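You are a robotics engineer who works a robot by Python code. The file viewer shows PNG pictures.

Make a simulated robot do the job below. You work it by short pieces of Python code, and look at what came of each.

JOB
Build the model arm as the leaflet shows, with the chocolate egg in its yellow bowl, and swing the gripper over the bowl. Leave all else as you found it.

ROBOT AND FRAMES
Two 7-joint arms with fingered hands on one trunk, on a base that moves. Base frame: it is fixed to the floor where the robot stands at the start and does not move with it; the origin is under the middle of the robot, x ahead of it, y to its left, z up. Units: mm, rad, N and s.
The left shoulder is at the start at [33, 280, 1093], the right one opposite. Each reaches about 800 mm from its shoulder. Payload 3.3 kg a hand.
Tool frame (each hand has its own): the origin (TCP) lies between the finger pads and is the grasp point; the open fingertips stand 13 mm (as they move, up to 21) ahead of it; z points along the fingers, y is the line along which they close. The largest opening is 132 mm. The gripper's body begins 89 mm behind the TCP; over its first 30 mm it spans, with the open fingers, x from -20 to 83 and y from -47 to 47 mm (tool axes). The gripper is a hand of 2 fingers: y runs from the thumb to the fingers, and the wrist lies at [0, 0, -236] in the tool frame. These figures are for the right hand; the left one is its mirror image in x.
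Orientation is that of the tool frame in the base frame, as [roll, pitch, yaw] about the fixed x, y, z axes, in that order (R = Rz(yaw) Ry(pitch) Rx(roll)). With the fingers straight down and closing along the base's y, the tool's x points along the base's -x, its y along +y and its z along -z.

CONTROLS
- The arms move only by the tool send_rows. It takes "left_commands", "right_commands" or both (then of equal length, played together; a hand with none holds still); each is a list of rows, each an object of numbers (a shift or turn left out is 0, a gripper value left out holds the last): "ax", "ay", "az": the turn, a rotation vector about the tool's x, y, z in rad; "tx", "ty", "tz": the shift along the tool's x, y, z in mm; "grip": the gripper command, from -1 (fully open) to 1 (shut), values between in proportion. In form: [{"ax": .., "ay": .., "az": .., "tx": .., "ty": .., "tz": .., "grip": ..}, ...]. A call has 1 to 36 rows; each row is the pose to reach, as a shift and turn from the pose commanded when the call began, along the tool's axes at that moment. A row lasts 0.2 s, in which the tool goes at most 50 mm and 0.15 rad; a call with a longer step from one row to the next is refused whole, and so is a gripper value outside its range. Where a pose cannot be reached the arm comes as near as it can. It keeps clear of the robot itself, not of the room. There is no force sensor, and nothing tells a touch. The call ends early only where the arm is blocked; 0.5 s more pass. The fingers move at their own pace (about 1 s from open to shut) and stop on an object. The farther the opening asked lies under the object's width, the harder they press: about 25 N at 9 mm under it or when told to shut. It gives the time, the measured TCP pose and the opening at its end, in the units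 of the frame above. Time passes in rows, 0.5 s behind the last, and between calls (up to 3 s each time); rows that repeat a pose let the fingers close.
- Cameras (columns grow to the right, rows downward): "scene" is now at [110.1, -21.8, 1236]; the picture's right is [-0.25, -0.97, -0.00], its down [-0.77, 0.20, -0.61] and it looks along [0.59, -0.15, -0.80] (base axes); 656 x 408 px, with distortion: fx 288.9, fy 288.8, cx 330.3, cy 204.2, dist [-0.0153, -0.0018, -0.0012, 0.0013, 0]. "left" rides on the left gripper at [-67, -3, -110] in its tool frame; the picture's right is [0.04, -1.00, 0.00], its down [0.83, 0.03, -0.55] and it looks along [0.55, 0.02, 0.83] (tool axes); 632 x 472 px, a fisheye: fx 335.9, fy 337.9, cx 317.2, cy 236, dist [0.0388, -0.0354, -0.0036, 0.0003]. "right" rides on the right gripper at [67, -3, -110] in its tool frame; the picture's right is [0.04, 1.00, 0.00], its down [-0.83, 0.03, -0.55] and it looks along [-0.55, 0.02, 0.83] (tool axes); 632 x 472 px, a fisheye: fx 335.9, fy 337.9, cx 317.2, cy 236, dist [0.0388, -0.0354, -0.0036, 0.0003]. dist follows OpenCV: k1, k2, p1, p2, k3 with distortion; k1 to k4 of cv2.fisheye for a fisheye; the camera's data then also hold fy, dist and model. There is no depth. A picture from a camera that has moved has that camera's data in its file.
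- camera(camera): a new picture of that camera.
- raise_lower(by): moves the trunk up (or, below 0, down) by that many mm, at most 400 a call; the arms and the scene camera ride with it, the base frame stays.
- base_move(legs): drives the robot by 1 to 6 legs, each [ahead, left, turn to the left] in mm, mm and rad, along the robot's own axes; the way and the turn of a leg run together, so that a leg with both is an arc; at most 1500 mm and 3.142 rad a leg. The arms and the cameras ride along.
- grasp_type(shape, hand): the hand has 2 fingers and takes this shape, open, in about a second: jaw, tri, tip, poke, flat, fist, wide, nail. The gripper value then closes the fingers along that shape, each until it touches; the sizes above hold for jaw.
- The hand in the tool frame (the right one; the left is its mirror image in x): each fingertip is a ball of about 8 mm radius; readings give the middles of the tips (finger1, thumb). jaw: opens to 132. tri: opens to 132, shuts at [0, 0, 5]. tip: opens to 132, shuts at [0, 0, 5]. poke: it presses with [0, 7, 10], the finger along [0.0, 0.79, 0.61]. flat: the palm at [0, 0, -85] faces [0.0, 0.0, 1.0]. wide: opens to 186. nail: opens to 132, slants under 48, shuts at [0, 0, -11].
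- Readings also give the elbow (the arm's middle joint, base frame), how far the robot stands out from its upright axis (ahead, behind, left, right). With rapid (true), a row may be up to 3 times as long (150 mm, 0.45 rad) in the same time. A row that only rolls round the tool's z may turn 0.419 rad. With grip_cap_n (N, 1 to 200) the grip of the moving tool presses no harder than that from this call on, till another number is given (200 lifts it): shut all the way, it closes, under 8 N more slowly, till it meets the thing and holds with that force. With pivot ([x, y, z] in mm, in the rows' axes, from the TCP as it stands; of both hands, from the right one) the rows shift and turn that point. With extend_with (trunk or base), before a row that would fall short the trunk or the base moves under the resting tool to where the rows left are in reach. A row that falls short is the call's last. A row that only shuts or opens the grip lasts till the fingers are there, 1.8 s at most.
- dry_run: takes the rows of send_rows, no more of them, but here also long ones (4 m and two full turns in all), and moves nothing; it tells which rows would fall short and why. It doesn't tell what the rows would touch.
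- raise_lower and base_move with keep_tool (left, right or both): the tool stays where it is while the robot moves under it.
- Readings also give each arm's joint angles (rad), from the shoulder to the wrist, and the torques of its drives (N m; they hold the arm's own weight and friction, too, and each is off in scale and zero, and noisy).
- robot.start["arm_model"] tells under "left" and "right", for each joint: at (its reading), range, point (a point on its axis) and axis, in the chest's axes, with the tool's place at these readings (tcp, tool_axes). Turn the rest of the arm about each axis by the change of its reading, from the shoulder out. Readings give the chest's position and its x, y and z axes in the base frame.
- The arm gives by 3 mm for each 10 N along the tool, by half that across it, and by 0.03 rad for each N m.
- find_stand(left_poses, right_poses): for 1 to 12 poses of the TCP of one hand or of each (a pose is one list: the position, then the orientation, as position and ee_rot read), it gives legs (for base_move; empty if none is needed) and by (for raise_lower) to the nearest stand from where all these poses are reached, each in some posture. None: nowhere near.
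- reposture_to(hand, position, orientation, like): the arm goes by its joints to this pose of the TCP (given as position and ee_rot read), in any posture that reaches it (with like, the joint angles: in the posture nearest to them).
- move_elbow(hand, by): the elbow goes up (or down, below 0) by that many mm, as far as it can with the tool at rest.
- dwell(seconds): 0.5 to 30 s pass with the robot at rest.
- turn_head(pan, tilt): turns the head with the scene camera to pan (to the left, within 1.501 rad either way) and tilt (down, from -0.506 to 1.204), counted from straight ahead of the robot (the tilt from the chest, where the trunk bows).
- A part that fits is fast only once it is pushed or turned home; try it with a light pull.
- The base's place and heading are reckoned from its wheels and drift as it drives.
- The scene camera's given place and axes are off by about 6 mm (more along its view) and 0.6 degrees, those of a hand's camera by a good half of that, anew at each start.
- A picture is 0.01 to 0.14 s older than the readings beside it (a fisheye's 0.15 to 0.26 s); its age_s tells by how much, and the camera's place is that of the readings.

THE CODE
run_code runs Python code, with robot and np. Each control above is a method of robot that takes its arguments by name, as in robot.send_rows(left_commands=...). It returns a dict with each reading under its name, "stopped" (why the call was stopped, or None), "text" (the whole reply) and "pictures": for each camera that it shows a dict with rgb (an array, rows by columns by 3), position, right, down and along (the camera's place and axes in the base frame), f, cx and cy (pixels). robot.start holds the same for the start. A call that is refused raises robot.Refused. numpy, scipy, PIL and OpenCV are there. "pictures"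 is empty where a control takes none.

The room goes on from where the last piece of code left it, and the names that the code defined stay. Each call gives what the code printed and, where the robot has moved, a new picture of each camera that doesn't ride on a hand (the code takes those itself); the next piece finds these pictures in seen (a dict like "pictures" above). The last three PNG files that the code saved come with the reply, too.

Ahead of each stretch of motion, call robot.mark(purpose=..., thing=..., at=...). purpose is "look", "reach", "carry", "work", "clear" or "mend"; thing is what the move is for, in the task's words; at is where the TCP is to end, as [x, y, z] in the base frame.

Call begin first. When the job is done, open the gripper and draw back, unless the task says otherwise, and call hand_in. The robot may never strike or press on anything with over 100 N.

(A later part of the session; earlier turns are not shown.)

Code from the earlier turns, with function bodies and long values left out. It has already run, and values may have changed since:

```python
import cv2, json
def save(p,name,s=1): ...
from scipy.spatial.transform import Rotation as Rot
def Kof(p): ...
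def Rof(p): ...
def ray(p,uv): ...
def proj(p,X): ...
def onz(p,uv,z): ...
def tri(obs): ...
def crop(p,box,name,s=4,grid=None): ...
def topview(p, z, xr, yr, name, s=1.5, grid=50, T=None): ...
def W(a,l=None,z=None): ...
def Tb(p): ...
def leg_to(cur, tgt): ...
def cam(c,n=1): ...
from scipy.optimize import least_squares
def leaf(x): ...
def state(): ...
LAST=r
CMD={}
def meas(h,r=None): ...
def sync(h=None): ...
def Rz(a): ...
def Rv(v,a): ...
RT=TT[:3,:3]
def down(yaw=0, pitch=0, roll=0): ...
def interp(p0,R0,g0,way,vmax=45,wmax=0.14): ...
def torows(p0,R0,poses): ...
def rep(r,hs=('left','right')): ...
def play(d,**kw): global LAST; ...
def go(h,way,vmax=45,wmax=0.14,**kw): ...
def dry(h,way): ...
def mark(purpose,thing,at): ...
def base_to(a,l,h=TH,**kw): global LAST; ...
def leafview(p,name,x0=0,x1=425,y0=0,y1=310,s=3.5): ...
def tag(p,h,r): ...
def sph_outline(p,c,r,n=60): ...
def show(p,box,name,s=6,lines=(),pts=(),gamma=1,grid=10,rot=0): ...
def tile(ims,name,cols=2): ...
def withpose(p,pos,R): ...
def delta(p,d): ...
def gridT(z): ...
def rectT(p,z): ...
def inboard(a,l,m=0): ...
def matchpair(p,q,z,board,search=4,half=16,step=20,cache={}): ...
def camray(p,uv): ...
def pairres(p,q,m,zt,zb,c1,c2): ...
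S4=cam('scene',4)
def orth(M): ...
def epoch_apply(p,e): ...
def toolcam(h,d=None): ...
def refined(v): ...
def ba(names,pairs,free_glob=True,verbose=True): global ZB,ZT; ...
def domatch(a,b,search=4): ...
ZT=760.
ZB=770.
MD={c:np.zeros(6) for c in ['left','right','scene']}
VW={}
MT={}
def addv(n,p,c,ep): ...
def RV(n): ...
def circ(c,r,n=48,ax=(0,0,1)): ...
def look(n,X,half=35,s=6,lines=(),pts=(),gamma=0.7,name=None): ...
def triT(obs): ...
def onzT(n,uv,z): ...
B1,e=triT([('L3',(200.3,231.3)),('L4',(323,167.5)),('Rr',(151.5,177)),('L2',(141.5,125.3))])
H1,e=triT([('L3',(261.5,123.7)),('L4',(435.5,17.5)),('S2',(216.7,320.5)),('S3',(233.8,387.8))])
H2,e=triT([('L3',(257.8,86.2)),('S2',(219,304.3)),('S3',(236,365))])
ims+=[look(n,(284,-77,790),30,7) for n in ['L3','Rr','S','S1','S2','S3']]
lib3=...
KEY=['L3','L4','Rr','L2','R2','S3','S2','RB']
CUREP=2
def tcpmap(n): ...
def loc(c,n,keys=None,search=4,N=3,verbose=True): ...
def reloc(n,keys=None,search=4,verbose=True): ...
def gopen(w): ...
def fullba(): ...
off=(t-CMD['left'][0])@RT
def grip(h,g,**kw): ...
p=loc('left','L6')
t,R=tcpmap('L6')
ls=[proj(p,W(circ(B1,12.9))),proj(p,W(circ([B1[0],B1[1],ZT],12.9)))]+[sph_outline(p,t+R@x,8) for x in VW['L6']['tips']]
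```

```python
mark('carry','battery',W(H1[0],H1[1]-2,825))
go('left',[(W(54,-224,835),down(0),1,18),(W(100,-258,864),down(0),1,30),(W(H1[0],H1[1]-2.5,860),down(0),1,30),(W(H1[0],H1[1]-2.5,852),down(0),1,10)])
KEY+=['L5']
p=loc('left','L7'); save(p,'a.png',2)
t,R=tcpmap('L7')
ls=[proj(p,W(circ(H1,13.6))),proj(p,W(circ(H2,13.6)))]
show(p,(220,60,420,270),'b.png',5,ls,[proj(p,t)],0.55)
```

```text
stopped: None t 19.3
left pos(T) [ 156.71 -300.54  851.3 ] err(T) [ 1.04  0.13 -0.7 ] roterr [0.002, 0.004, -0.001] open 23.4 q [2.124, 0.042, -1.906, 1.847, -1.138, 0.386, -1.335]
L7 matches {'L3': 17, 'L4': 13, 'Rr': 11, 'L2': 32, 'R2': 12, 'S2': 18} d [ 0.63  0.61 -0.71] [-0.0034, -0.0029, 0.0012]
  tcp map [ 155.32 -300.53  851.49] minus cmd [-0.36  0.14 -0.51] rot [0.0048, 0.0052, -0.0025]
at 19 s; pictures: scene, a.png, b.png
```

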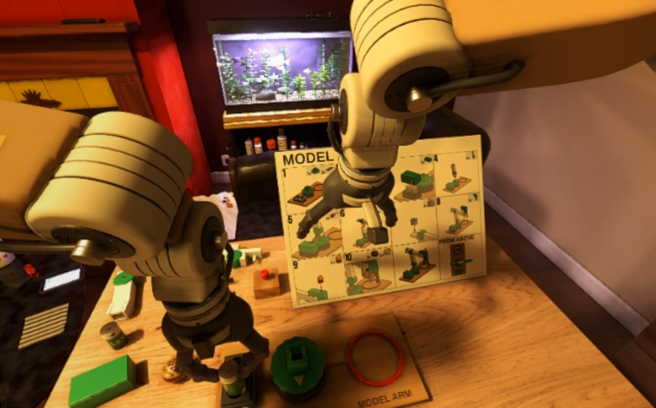

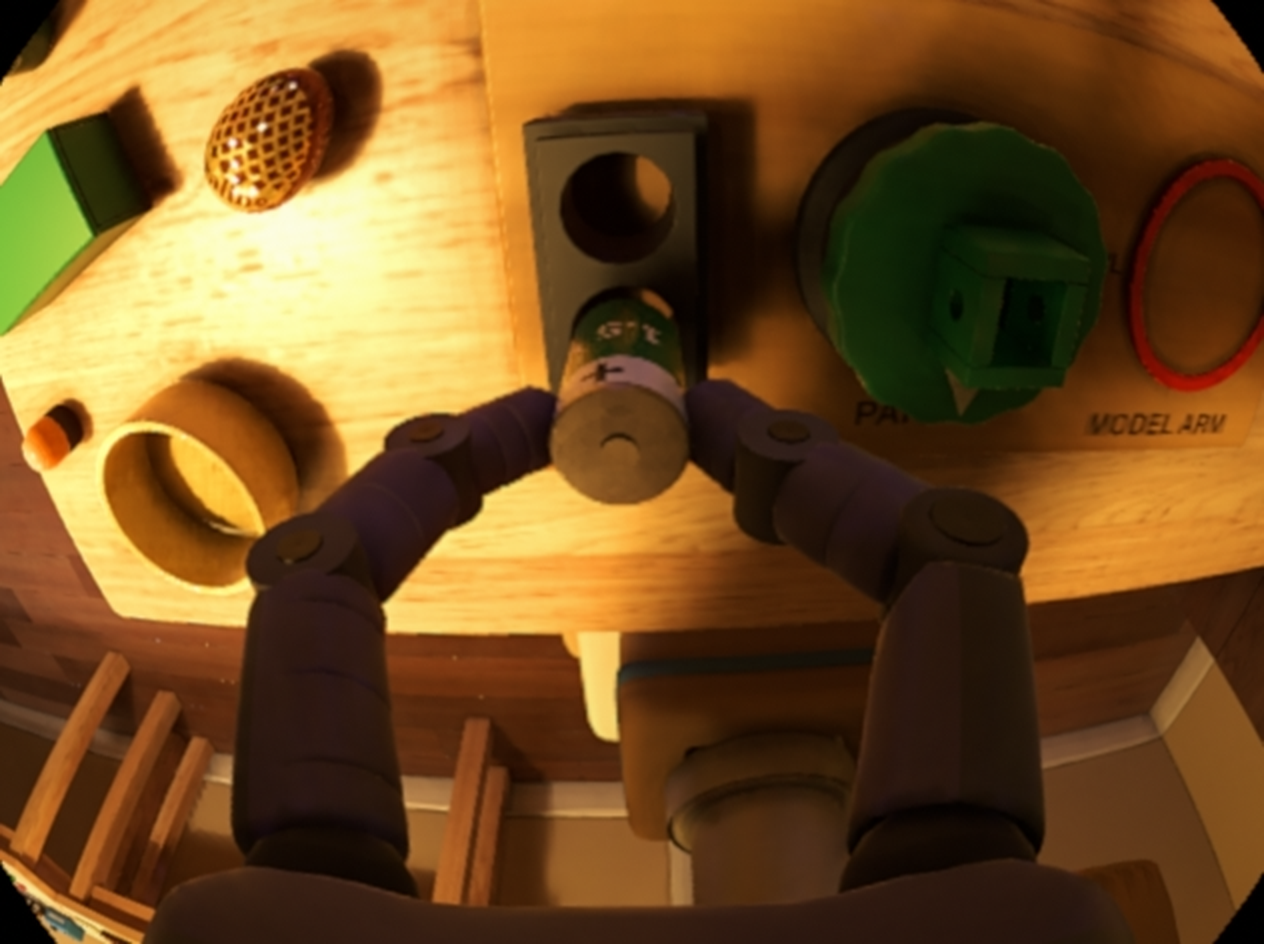

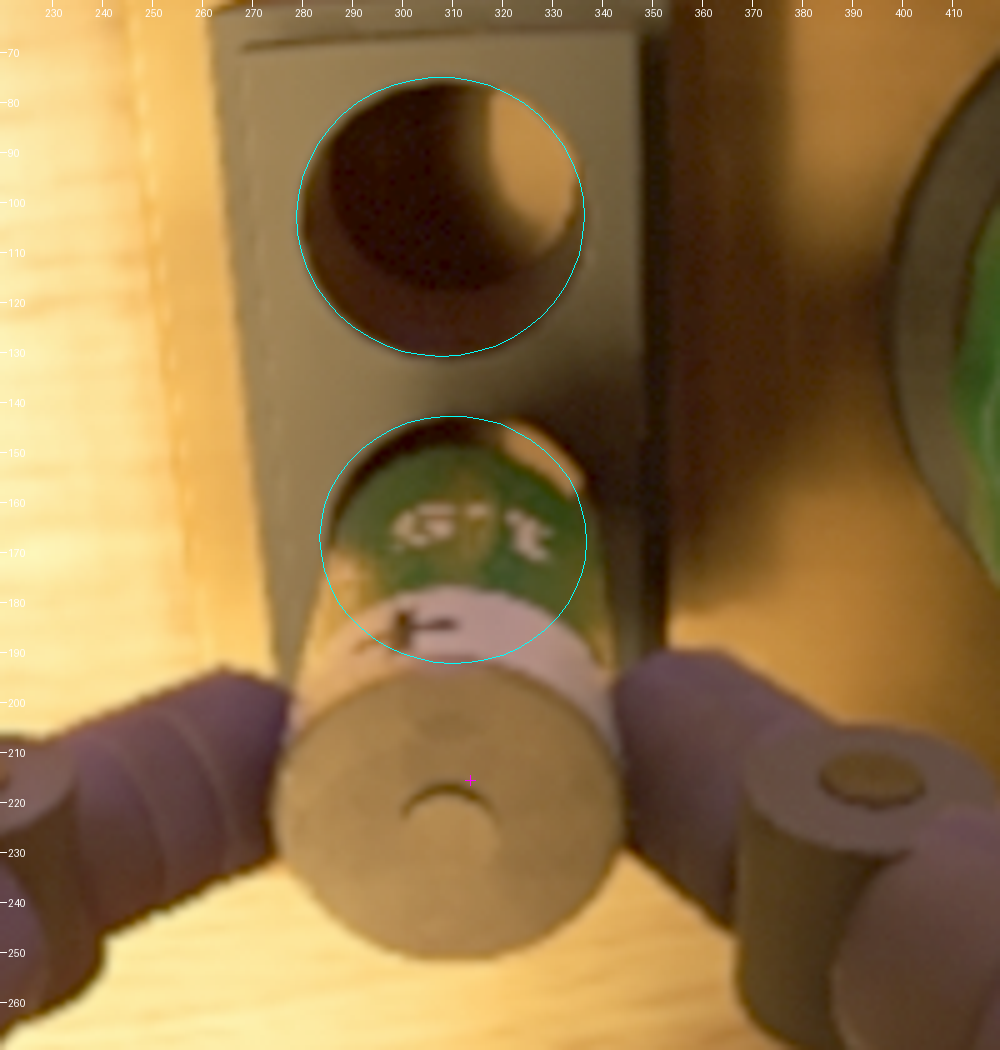

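```python
lib4=r'''
from scipy.ndimage import map_coordinates
def feat(p,gamma=0.6):
    a=(p['rgb']/255.)**gamma*255
    return cv2.GaussianBlur(a.astype(np.float32),(0,0),0.6)
def findedges(F,uv,nrm,rng):
    ts=np.arange(-rng-1,rng+1.01,0.25)
    pts=uv[:,None,:]+nrm[:,None,:]*ts[None,:,None]
    tg=np.c_[-nrm[:,1],nrm[:,0]]
    v=0
    for k in(-1,0,1):
        q=pts+tg[:,None,:]*k*0.8
        v=v+np.stack([map_coordinates(F[...,c],[q[...,1],q[...,0]],order=1,mode='nearest') for c in range(3)],-1)/3
    g=np.linalg.norm(v[:,8:]-v[:,:-8],axis=2)/2; tt=ts[4:-4]
    gw=g*np.exp(-0.5*(tt/(rng*1.0))**2)
    i=gw.argmax(1); off=np.zeros(len(uv)); st=np.zeros(len(uv))
    for n,k in enumerate(i):
        while 0<k<len(tt)-1 and max(g[n,k-1],g[n,k+1])>g[n,k]: k+=1 if g[n,k+1]>g[n,k-1] else -1
        lo,hi=max(k-3,0),min(k+4,len(tt)); w=np.maximum(g[n,lo:hi]-0.6*g[n,k],0)+1e-9
        off[n]=(w*tt[lo:hi]).sum()/w.sum(); st[n]=g[n,k] if 0<k<len(tt)-1 else 0
    return uv+nrm*off[:,None],st
def efit(model,x0,sig,views,rngs=(4,3,2,2),minst=2.5,gamma=0.6,pr=True,extra=None):
    # model(x,viewname,campos_T) -> list of polylines in table coordinates
    x0=np.array(x0,float);sig=np.array(sig,float);x=x0.copy()
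    P={n:RV(n) for n in views};F={n:feat(P[n],gamma) for n in views};CP={n:Tb(P[n]['position']) for n in views}
    def pj(x,n): return [proj(P[n],W(c)) for c in model(x,n,CP[n])]
    for rng in rngs:
        obs={}
        for n in views:
            cs=pj(x,n); uv=np.vstack(cs); tg=np.vstack([np.gradient(c,axis=0) for c in cs]); tg/=np.linalg.norm(tg,axis=1,keepdims=True)+1e-9
            nr=np.c_[-tg[:,1],tg[:,0]]; e,st=findedges(F[n],uv,nr,rng)
            h,w=F[n].shape[:2]; ins=(uv[:,0]>3)&(uv[:,0]<w-4)&(uv[:,1]>3)&(uv[:,1]<h-4)
            obs[n]=(e,nr,np.clip(st/(3*minst),0,1)*(st>minst)*ins)
        def fun(x,raw=False):
            r=np.concatenate([((np.vstack(pj(x,n))-obs[n][0])*obs[n][1]).sum(1)*obs[n][2] for n in views])
            if raw: return r
            r=np.sign(r)*np.sqrt(2*0.25*np.log1p(r**2/0.5))/0.8
            return np.r_[r,(x-x0)/sig,extra(x) if extra else []]
        f=least_squares(fun,x,x_scale=sig); x=f.x
    if pr:
        r=fun(x,True); cov=np.linalg.inv(f.jac.T@f.jac)
        print('fit',np.round(x,3).tolist(),'+-',np.round(np.sqrt(np.diag(cov)),3).tolist(),'rms %.2f'%np.sqrt(np.mean(r[r!=0]**2)),'used %d/%d'%((r!=0).sum(),len(r)))
    return x
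def eshow(model,x,n,s=5,pad=20,gamma=0.6,name=None,more=()):
    p=RV(n); cs=[proj(p,W(c)) for c in model(x,n,Tb(p['position']))]; a=np.vstack(cs)
    lo=a.min(0)-pad;hi=a.max(0)+pad
    if s is None: s=620/max(hi-lo)
    return show(p,(lo[0],lo[1],hi[0],hi[1]),name,s,cs+[(proj(p,W(m)),(255,0,255)) for m in more],[],gamma)
def unit(v): v=np.array(v,float); return v/np.linalg.norm(v)
def arc(c,ax,r,toward,a0,a1,n=24):
    ax=unit(ax);e1=unit(np.array(toward)-ax*np.dot(toward,ax));e2=np.cross(ax,e1);a=np.radians(np.linspace(a0,a1,n))
    return np.array(c)+r*(np.cos(a)[:,None]*e1+np.sin(a)[:,None]*e2)
def seg(a,b,n=8,t0=0.08,t1=0.92):
    a=np.array(a,float);b=np.array(b,float); return a+(b-a)*np.linspace(t0,t1,n)[:,None]
def cylsides(c0,c1,r,cp,n=8,t0=0.05,t1=0.95):
    ax=unit(np.array(c1)-c0);d=cp-c0;d=d-ax*(d@ax);D=np.linalg.norm(d);e1=d/D;e2=np.cross(ax,e1);c=r/D;s=np.sqrt(1-c*c)
    return [seg(c0+r*(c*e1+k*s*e2),c1+r*(c*e1+k*s*e2),n,t0,t1) for k in(1,-1)]
'''
exec(lib4); open('lib4.py','w').write(lib4)
def batm(x,n,cp):
    b=x[:3];ax=unit([x[3],x[4],1]);r,h,rb,hb=x[5:9];t=b+ax*h
    return [arc(t,ax,r,cp-t,110,250,20),arc(b,ax,rb,cp-b,-70,70,20),arc(b+ax*hb,ax,r,cp-b,-60,60,14)]+cylsides(b,t,r,cp,6,0.1,0.5)
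xb=efit(batm,[B1[0],B1[1],ZT,0,0,12.9,47,12.7,33],[2,2,.01,.001,.001,1,2,1,5],['L5','L4','L3','Rr'])
x6=efit(batm,[xb[0],xb[1]+1.5,ZT,0,0.02,*xb[5:]],[2,2,.5,.05,.05,.01,.01,.01,.01],['L6'])
t6,R6=tcpmap('L6');t7,R7=tcpmap('L7')
b7=Tb(t7+R7@R6.T@(W(x6[:3])-t6))
x7=efit(batm,[*b7,x6[3],x6[4],*xb[5:]],[2,2,.5,.05,.05,.01,.01,.01,.01],['L7'])
def holem(x,n,cp): return [arc([x[2],x[3],x[4]],[0,0,1],x[5],[1,0,0],0,350,36)]+([arc([x[0],x[1],x[4]],[0,0,1],x[5],[1,0,0],0,350,36)] if n!='L7' else [arc([x[0],x[1],x[4]],[0,0,1],x[5],[1,0,0],-50,50,12)])
xh=efit(holem,[*H1[:2],*H2[:2],803.7,13.5],[2,2,2,2,2,1],['L7','L3','L4','S3','S2'],rngs=(2,2,2))
tile([eshow(batm,xb,'L5'),eshow(batm,x6,'L6'),eshow(batm,x7,'L7'),eshow(holem,xh,'L7',4)],'a.png')
```

```text
fit [52.157, -223.514, 761.703, -0.0, -0.0, 12.877, 47.443, 12.466, 35.032] +- [0.091, 0.069, 0.01, 0.001, 0.001, 0.097, 0.247, 0.101, 0.327] rms 0.51 used 252/264
fit [51.901, -222.064, 762.033, 0.0, 0.018, 12.878, 47.444, 12.466, 35.032] +- [0.18, 0.154, 0.346, 0.005, 0.005, 0.01, 0.01, 0.01, 0.01] rms 0.58 used 65/66
fit [156.157, -299.281, 811.27, 0.004, 0.0, 12.879, 47.444, 12.466, 35.032] +- [0.172, 0.147, 0.335, 0.005, 0.005, 0.01, 0.01, 0.01, 0.01] rms 0.52 used 63/66
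fit [155.617, -298.986, 188.575, -298.825, 803.726, 13.357] +- [0.096, 0.103, 0.091, 0.092, 0.198, 0.048] rms 0.43 used 285/336
at 19 s; pictures: a.png
```

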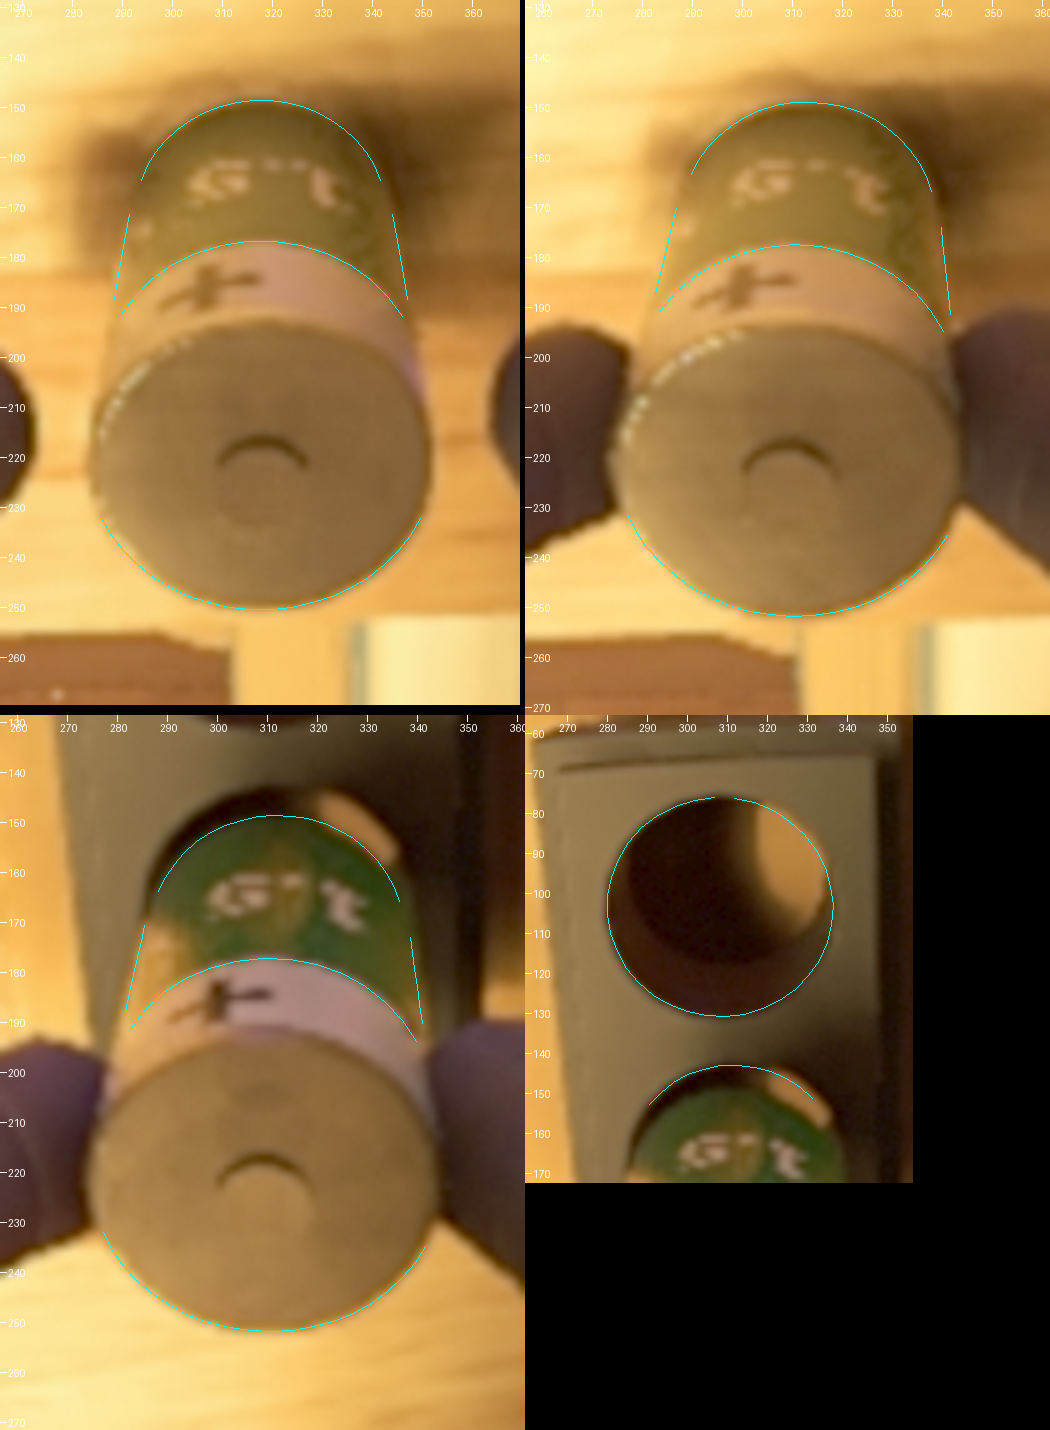

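```python
def rel(h,d,R=None): return (CMD[h][0]+RT@np.array(d,float),CMD[h][1] if R is None else R)
H1=np.array([xh[0],xh[1],xh[4]]);H2=np.array([xh[2],xh[3],xh[4]])
go('left',[rel('left',[-0.5,0.3,-4])+(1,5),rel('left',[-0.5,0.3,-13])+(1,3)])
p=loc('left','L8')
x8=efit(batm,[x7[0]-.5,x7[1]+.3,x7[2]-13,*x7[3:]],[2,2,2,.05,.05,.01,.01,.01,.01],['L8'])
tile([eshow(batm,x8,'L8',5,30,more=[circ(H1,13.4)]),show(p,(260,120,370,270),None,5,gamma=0.55)],'a.png')
```

```text
stopped: None t 20.4
left pos(T) [ 154.42 -299.8   838.8 ] err(T) [-0.76  0.58 -0.2 ] roterr [0.002, 0.002, -0.001] open 23.4 q [2.094, 0.037, -1.922, 1.854, -1.127, 0.349, -1.328]
L8 matches {'L3': 16, 'L4': 17, 'Rr': 12, 'L2': 32, 'R2': 10, 'S2': 18} d [ 0.97  1.85 -1.12] [-0.0003, -0.0006, -0.0002]
  tcp map [ 154.91 -300.14  838.74] minus cmd [-0.26  0.24 -0.26] rot [0.0021, 0.0026, -0.0025]
fit [155.802, -299.473, 799.247, 0.013, 0.015, 12.879, 47.444, 12.466, 35.032] +- [0.204, 0.145, 0.441, 0.006, 0.005, 0.01, 0.01, 0.01, 0.01] rms 0.49 used 63/66
at 20 s; pictures: scene, a.png
```

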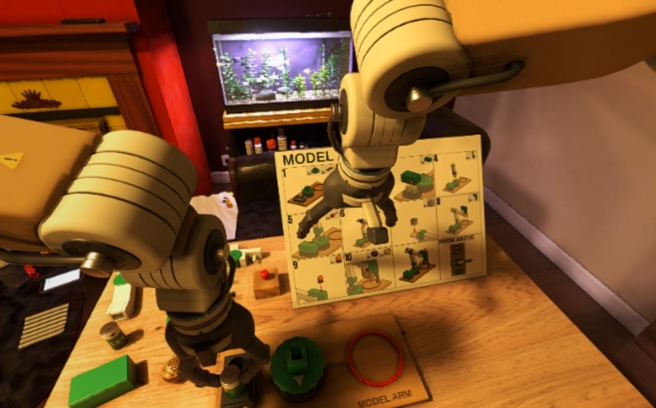

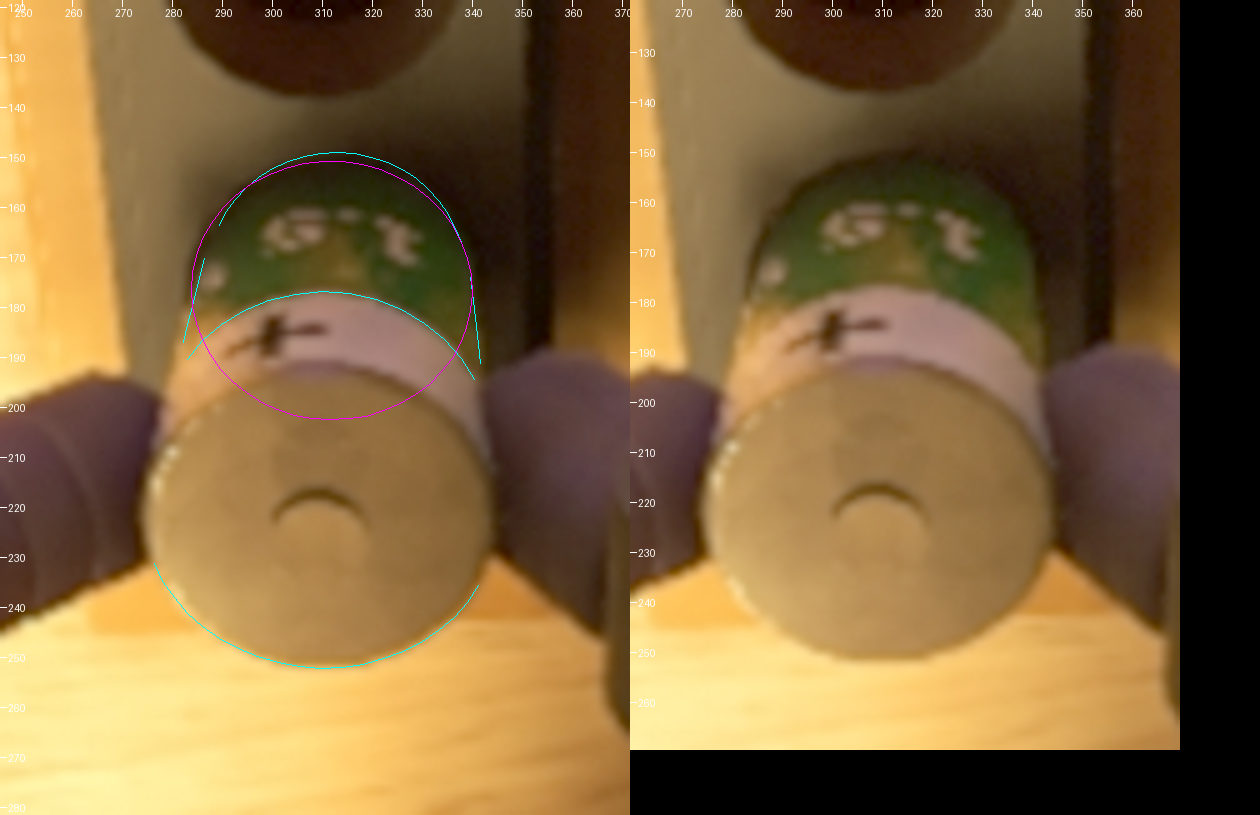

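```python
mark('work','battery',W(155.2,-300.4,815.5))
go('left',[rel('left',[0,0,-16])+(1,6),rel('left',[0,0,-23.5])+(1,3)])
print(LAST['left_joint torques'])
p=loc('left','L9')
def battop(x,n,cp):
    t=x[:3];ax=unit([x[3],x[4],1]);r=12.88;b=t-ax*12.41
    return [arc(t,ax,r,cp-t,110,250,20),arc(b,ax,r,cp-b,-60,60,14)]
x9=efit(battop,[155.6,-299,824,0,0],[2,2,2,.01,.01],['L9'])
tile([eshow(battop,x9,'L9',5,30,more=[circ(H1,13.4)]),show(p,(260,120,370,270),None,5,gamma=0.55)],'a.png')
```

```text
stopped: None t 21.8
left pos(T) [ 155.76 -298.88  815.8 ] err(T) [0.59 1.49 0.3 ] roterr [0.002, 0.002, -0.001] open 23.4 q [2.042, 0.026, -1.953, 1.843, -1.108, 0.295, -1.333]
[10.88, 2.04, 4.21, -1.99, -0.15, -0.08, 0.07]
L9 matches {'L3': 9, 'L4': 15, 'Rr': 7, 'L2': 25, 'R2': 10, 'S2': 17} d [ 1.41  0.02 -0.71] [0.0002, -0.0013, 0.0008]
  tcp map [ 155.37 -300.52  816.49] minus cmd [ 0.2  -0.15  0.99] rot [0.0019, 0.0011, -0.0025]
fit [156.771, -299.214, 824.509, -0.0, 0.001] +- [0.271, 0.128, 0.431, 0.01, 0.01] rms 0.37 used 34/34
at 22 s; pictures: scene, a.png
```

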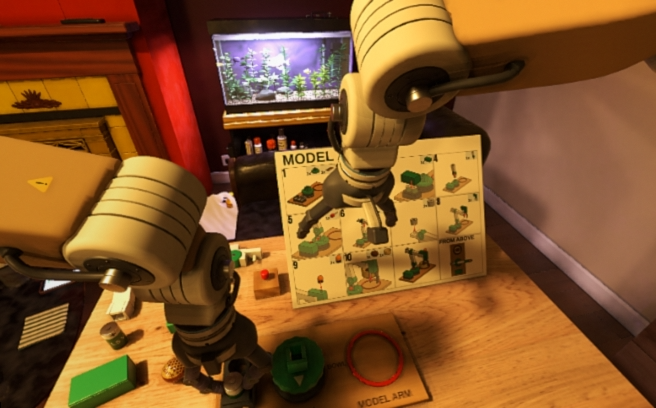

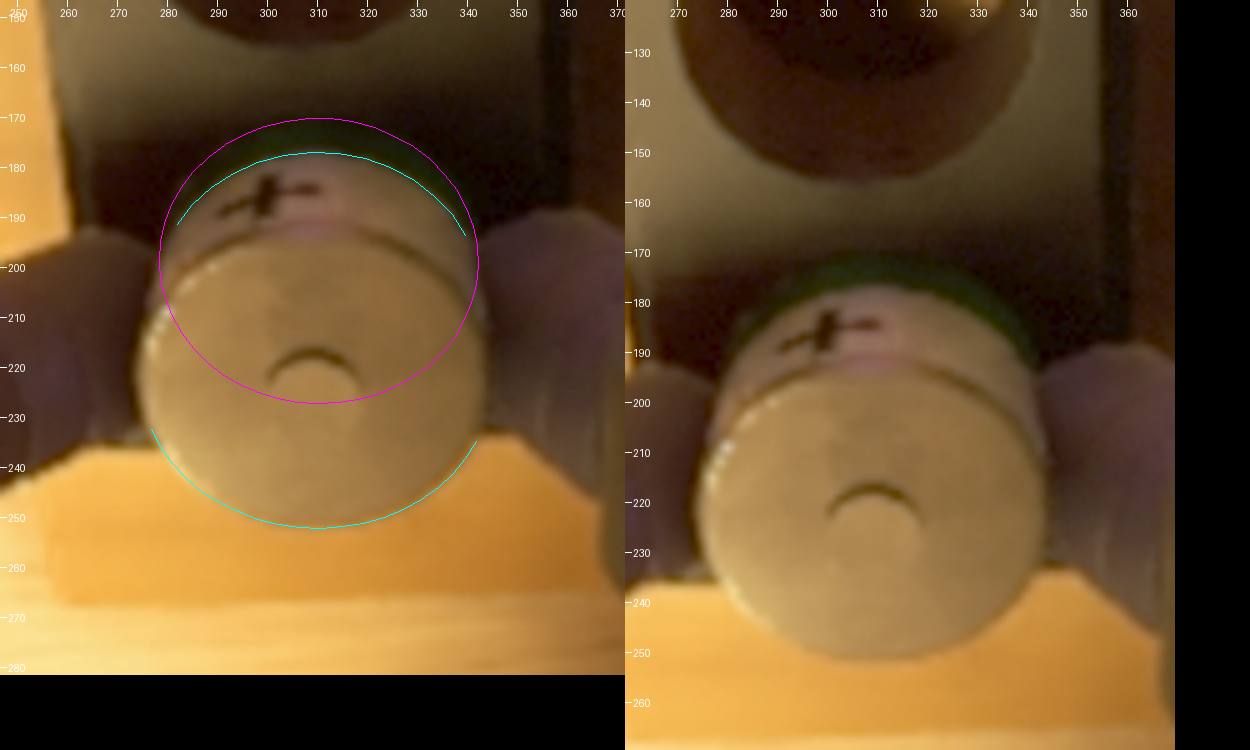

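```python
go('left',[rel('left',[0,0,-3.5])+(1,2)])
print(LAST['left_joint torques'])
p=loc('left','L10'); x=efit(battop,[155.6,-299,824,0,0],[.3,.3,2,.01,.01],['L10'])
go('left',[rel('left',[0,0,6.5])+(1,3)])
print(LAST['left_joint torques'])
p=loc('left','L11'); x=efit(battop,[155.6,-299,825,0,0],[.3,.3,2,.01,.01],['L11'])
tile([show(RV(n),(260,120,370,270),None,4,gamma=0.55) for n in ['L9','L10','L11']],'a.png',3)
```

```text
stopped: None t 22.5
left pos(T) [ 155.56 -299.76  815.4 ] err(T) [0.38 0.62 3.4 ] roterr [0.002, 0.001, 0.001] open 23.6 q [2.039, 0.021, -1.955, 1.838, -1.108, 0.293, -1.335]
[8.88, 0.43, 2.86, -1.92, 0.09, -0.14, 0.08]
L10 matches {'L3': 10, 'L4': 15, 'Rr': 8, 'L2': 25, 'R2': 10, 'S2': 17} d [-0.25  0.1   0.99] [0.001, -0.0009, 0.0024]
  tcp map [ 155.53 -300.66  815.25] minus cmd [ 0.36 -0.29  3.25] rot [0.0023, 0.0002, -0.0025]
fit [156.16, -299.347, 822.843, -0.005, 0.003] +- [0.224, 0.132, 0.376, 0.01, 0.01] rms 0.61 used 33/34
stopped: None t 23.4
left pos(T) [ 155.33 -298.98  818.5 ] err(T) [0.15 1.39 0.  ] roterr [0.002, 0.002, -0.001] open 22.8 q [2.058, 0.021, -1.965, 1.848, -1.093, 0.304, -1.326]
[12.05, 1.61, 5.09, -2.11, -0.02, 0.07, 0.14]
L11 matches {'L3': 9, 'L4': 13, 'Rr': 5, 'L2': 23, 'R2': 10, 'S2': 16} d [-0.06 -0.32  1.4 ] [0.0014, 0.0003, 0.0013]
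  tcp map [ 155.1  -299.76  816.02] minus cmd [-0.07  0.62 -2.48] rot [0.0027, 0.0008, -0.0028]
fit [155.961, -298.634, 823.266, -0.003, -0.003] +- [0.219, 0.128, 0.376, 0.01, 0.01] rms 0.53 used 34/34
at 23 s; pictures: scene, a.png
```

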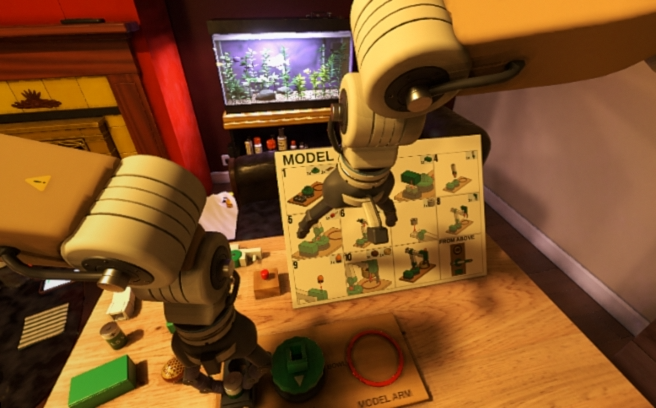

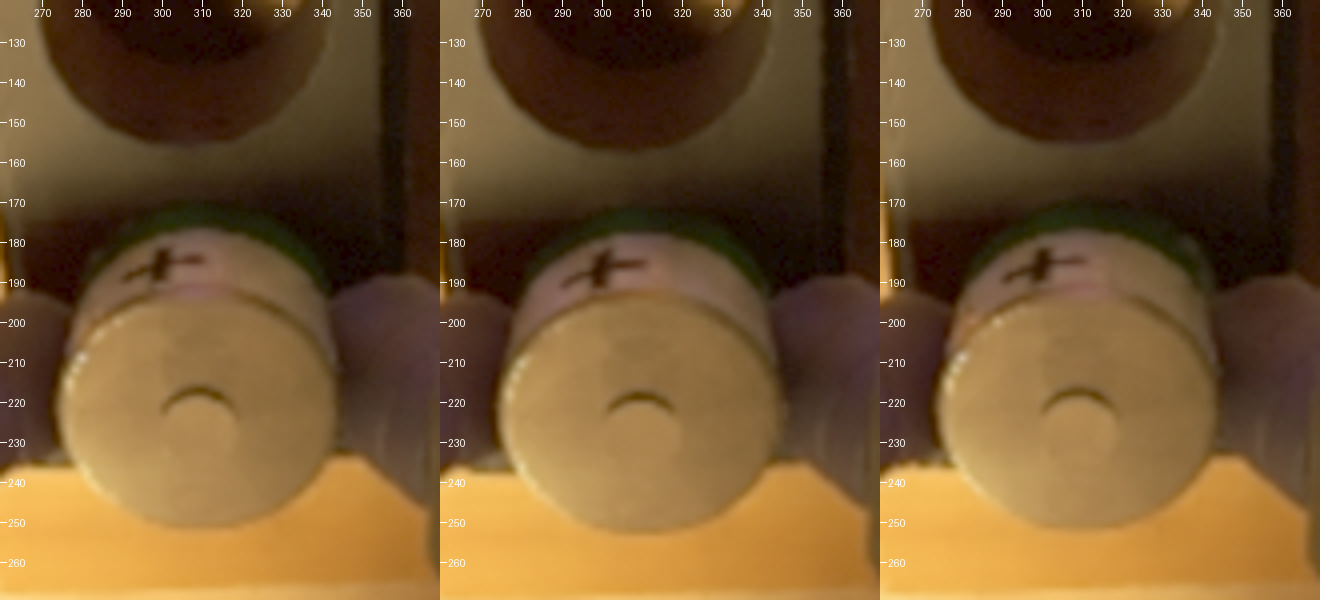

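```python
B2,e=triT([('L3',(42,33.5)),('Rr',(350.5,340)),('S',(385.5,133.3)),('S1',(100,213.5)),('S2',(111.5,278.5)),('S3',(108,328))]);print(B2,e)
xb2=efit(batm,[B2[0],B2[1],ZT,0,0,*xb[5:]],[2,2,.01,.001,.001,.01,.01,.01,.01],['L3','Rr','S3'],rngs=(2,2,2))
b=xb2[:2]
mark('clear','battery',W(155.2,-300.4,870))
go('left',[rel('left',[0,0,-2])+(gopen(46),5),rel('left',[0,0,-2])+(gopen(46),5)])
mark('reach','battery',W(b[0],b[1]-1.5,803))
go('left',[(W(158,-298,855),down(0),gopen(50),20),(W(200,-220,890),down(0),gopen(52),42),(W(b[0]-5,b[1]-15,880),down(0),gopen(52),42),(W(b[0],b[1]-1.5,850),down(0),gopen(52),25)])
p=loc('left','L12'); save(p,'a.png',2)
xb2=efit(batm,xb2,[2,2,.01,.001,.001,.01,.01,.01,.01],['L12'])
```

```text
[287.58 -83.21 808.94] [0.4, 0.6, 0.4, 0.5, 0.1, 0.1]
fit [287.305, -83.314, 761.703, -0.0, 0.0, 12.876, 47.443, 12.465, 35.032] +- [0.163, 0.158, 0.01, 0.001, 0.001, 0.01, 0.01, 0.01, 0.01] rms 0.54 used 191/198
stopped: None t 24.2
left pos(T) [ 156.08 -299.26  816.  ] err(T) [ 0.91  1.11 -0.5 ] roterr [0.002, 0.002, -0.001] open 39.8 q [2.056, 0.021, -1.967, 1.847, -1.091, 0.302, -1.326]
stopped: None t 27.4
left pos(T) [288.02 -84.49 849.7 ] err(T) [ 0.72  0.33 -0.3 ] roterr [-0.0, 0.002, -0.001] open 52.5 q [2.129, 0.421, -2.267, 1.44, -1.152, 0.503, -2.175]
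L12 matches {'L3': 9, 'L4': 11, 'Rr': 29, 'L2': 7, 'S3': 17, 'S2': 6, 'RB': 12, 'L5': 3} d [-0.97  0.08  1.18] [0.0026, 0.0014, 0.0005]
  tcp map [287.7  -84.63 848.28] minus cmd [ 0.4   0.18 -1.72] rot [-0.0004, 0.0003, -0.002]
fit [287.092, -83.197, 761.703, -0.0, -0.0, 12.877, 47.443, 12.466, 35.032] +- [0.097, 0.113, 0.01, 0.001, 0.001, 0.01, 0.01, 0.01, 0.01] rms 0.57 used 62/66
at 27 s; pictures: scene, a.png
```

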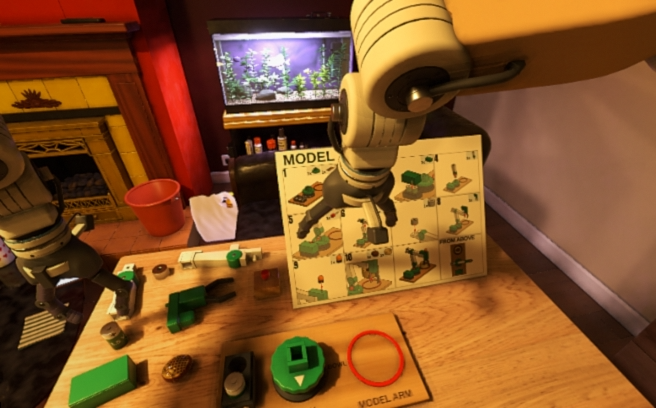

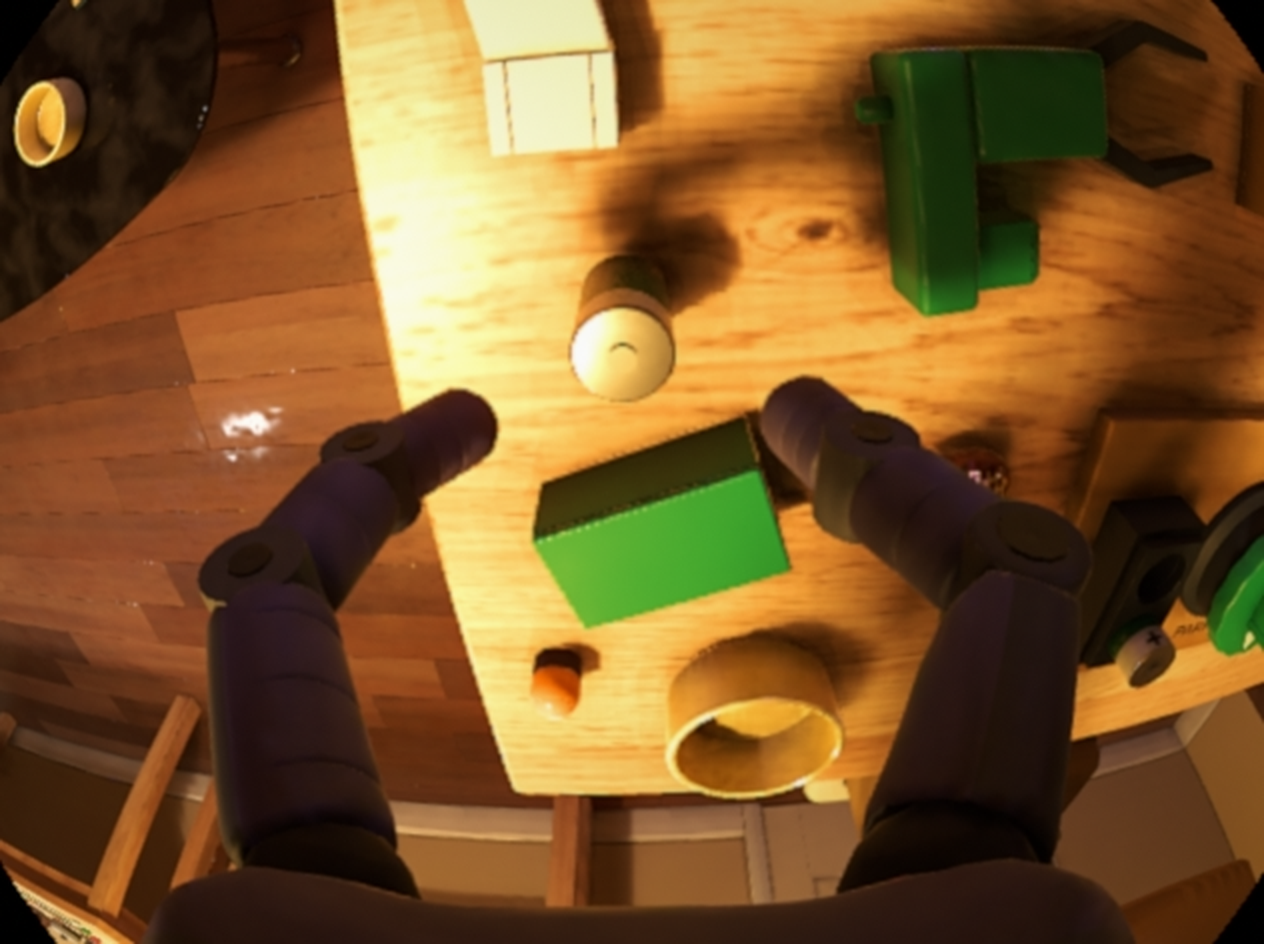

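```python
KEY+=['L12','L7']
go('left',[(W(286.5,-84.7,815),down(0),gopen(48),20),(W(286.5,-84.7,803.3),down(0),gopen(46),12)])
grip('left',1.0)
p=loc('left','L13')
x13=efit(batm,[xb2[0],xb2[1],ZT,0,0.0,*xb[5:]],[2,2,.5,.05,.05,.01,.01,.01,.01],['L13'])
eshow(batm,x13,'L13',5,30,name='a.png');
```

```text
stopped: None t 28.5
left pos(T) [287.27 -84.21 801.9 ] err(T) [ 0.77  0.49 -1.4 ] roterr [-0.0, 0.002, -0.001] open 45.1 q [1.995, 0.449, -2.208, 1.431, -1.141, 0.38, -2.18]
stopped: None t 30.2
left pos(T) [286.98 -84.14 802.  ] err(T) [ 0.48  0.56 -1.3 ] roterr [-0.0, 0.002, -0.001] open 21.2 q [1.995, 0.45, -2.208, 1.433, -1.14, 0.38, -2.178]
L13 matches {'L3': 4, 'L4': 7, 'Rr': 11, 'L2': 5, 'S3': 3, 'RB': 3, 'L12': 22, 'L7': 3} d [ 0.37 -0.44  0.25] [0.0016, 0.0008, 0.0008]
  tcp map [286.24 -84.2  801.48] minus cmd [-0.26  0.5  -1.82] rot [-0.0005, 0.0004, -0.0024]
fit [287.272, -83.335, 762.374, -0.006, 0.021, 12.878, 47.444, 12.466, 35.031] +- [0.203, 0.168, 0.354, 0.006, 0.006, 0.01, 0.01, 0.01, 0.01] rms 0.53 used 63/66
at 30 s; pictures: scene, a.png
```

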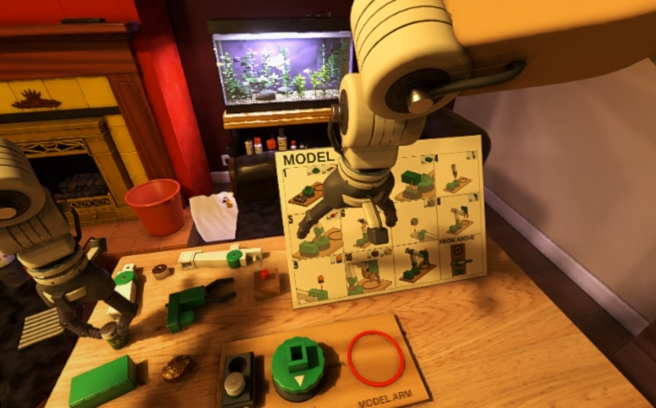

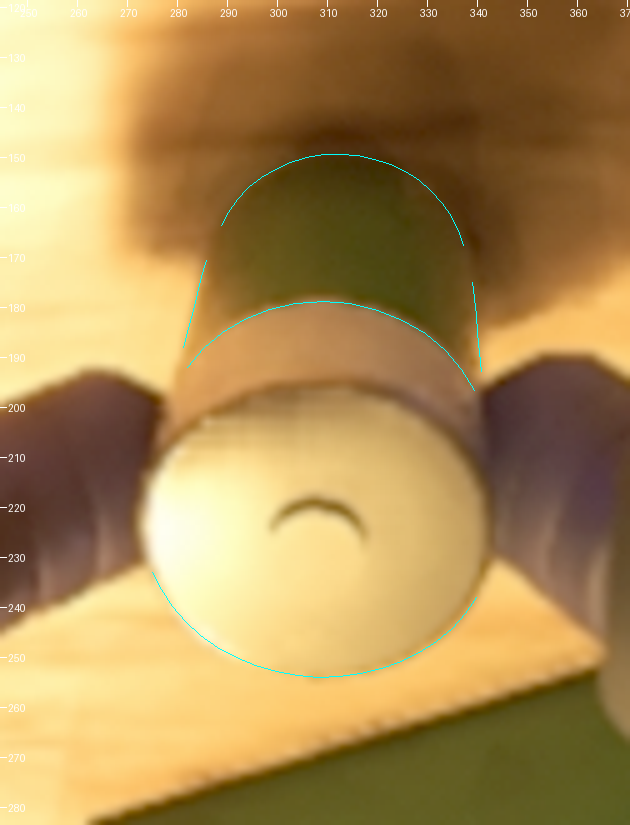

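```python
mark('carry','battery',W(H2[0],H2[1]-1.3,816))
tx=np.array([H2[0]-0.6,H2[1]-1.3])
go('left',[(W(286,-86,835),down(0),1,18),(W(262,-140,872),down(0),1,35),(W(200,-275,872),down(0),1,42),(W(*tx,862),down(0),1,22),(W(*tx,851),down(0),1,10)])
p=loc('left','L14')
def carrypt(na,nb,X):
    ta,Ra=tcpmap(na);tb,Rb=tcpmap(nb); return Tb(tb+Rb@Ra.T@(W(X)-ta))
x14=efit(batm,[*carrypt('L13','L14',x13[:3]),x13[3],x13[4],*xb[5:]],[2,2,.5,.05,.05,.01,.01,.01,.01],['L14'])
print(H2)
eshow(batm,x14,'L14',6,30,name='a.png',more=[circ(H2,13.4)]);
```

```text
stopped: None t 33.7
left pos(T) [ 188.88 -299.55  848.8 ] err(T) [ 0.91  0.58 -2.2 ] roterr [0.002, 0.002, 0.001] open 21.2 q [2.084, 0.031, -1.916, 1.686, -1.192, 0.407, -1.487]
L14 matches {'L3': 24, 'L4': 12, 'Rr': 13, 'L2': 28, 'R2': 10, 'S3': 7, 'S2': 22, 'L12': 9, 'L7': 42} d [ 0.85  0.13 -0.51] [-0.0004, -0.0035, -0.0002]
  tcp map [ 188.3  -300.47  849.92] minus cmd [ 0.32 -0.34 -1.08] rot [0.0017, 0.0016, -0.0022]
fit [189.748, -299.39, 811.239, -0.004, 0.017, 12.878, 47.444, 12.466, 35.032] +- [0.179, 0.158, 0.374, 0.005, 0.005, 0.01, 0.01, 0.01, 0.01] rms 0.54 used 58/66
[ 188.57 -298.83  803.73]
at 34 s; pictures: scene, a.png
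```

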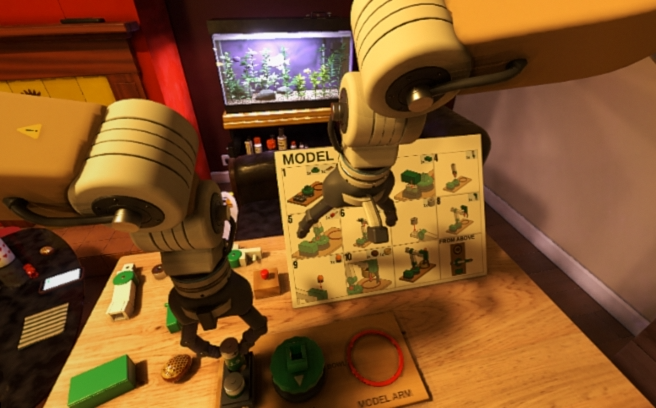

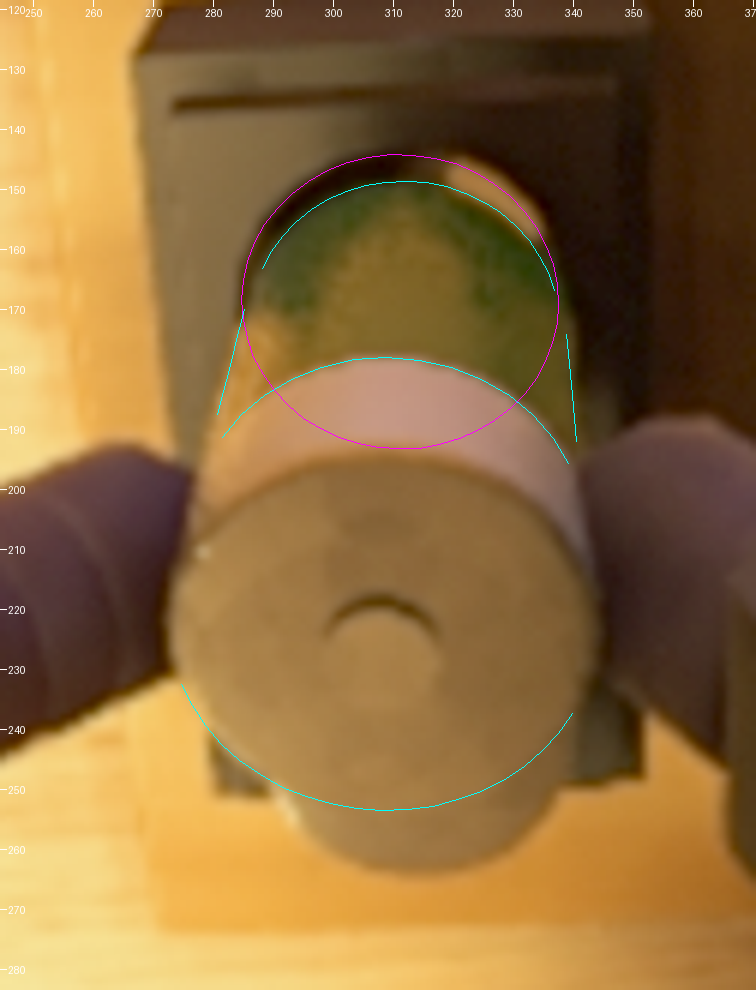

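```python
go('left',[rel('left',[-1.0,0.5,-4])+(1,5),rel('left',[-1.0,0.5,-15])+(1,3)])
p=loc('left','L15')
t,R=tcpmap('L15'); lag=(t-CMD['left'][0])[2]
x=efit(battop,[188.6,-299,811.2+47.4-15,0,0],[1,1,2,.02,.02],['L15'])
if x[2]<811.2+47.4-15+2:
    mark('work','battery',W(187,-299.6,815))
    go('left',[rel('left',[0,-0.3,-15])+(1,6),rel('left',[0,-0.3,-24.5])+(1,3)])
    p=loc('left','L16'); x=efit(battop,[188.6,-299,824,0,0],[.3,.3,2,.01,.01],['L16'])
    go('left',[rel('left',[0,0,6.5])+(1,3)])
    p=loc('left','L17'); x=efit(battop,[188.6,-299,825,0,0],[.3,.3,2,.01,.01],['L17'])
    tile([show(RV(n),(260,120,370,270),None,4,gamma=0.55) for n in ['L15','L16','L17']],'a.png',3)
```

```text
stopped: None t 35.0
left pos(T) [ 188.14 -298.76  834.4 ] err(T) [ 1.17  0.87 -1.6 ] roterr [0.002, 0.002, -0.001] open 21.2 q [2.053, 0.03, -1.93, 1.695, -1.176, 0.37, -1.478]
L15 matches {'L3': 23, 'L4': 13, 'Rr': 14, 'L2': 29, 'R2': 9, 'S3': 6, 'S2': 21, 'L12': 7, 'L7': 41} d [ 1.18  0.44 -1.3 ] [0.0008, -0.0004, 0.0011]
  tcp map [ 187.21 -299.    836.71] minus cmd [0.23 0.63 0.71] rot [0.0011, 0.0012, -0.0026]
fit [188.659, -297.46, 845.88, -0.001, -0.001] +- [0.3, 0.181, 0.446, 0.019, 0.019] rms 0.46 used 33/34
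at 35 s; pictures: scene
```

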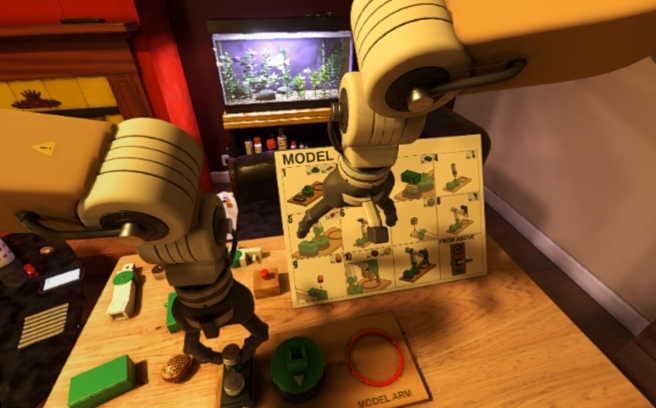

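```python
print(LAST['left_joint torques'])
tile([eshow(battop,x,'L15',5,40,more=[circ(H2,13.4)]),show(RV('L15'),(260,120,370,270),None,5,gamma=0.55)],'a.png')
```

```text
[12.39, 1.54, 5.13, -2.5, -0.04, -0.04, 0.13]
at 35 s; pictures: a.png
```

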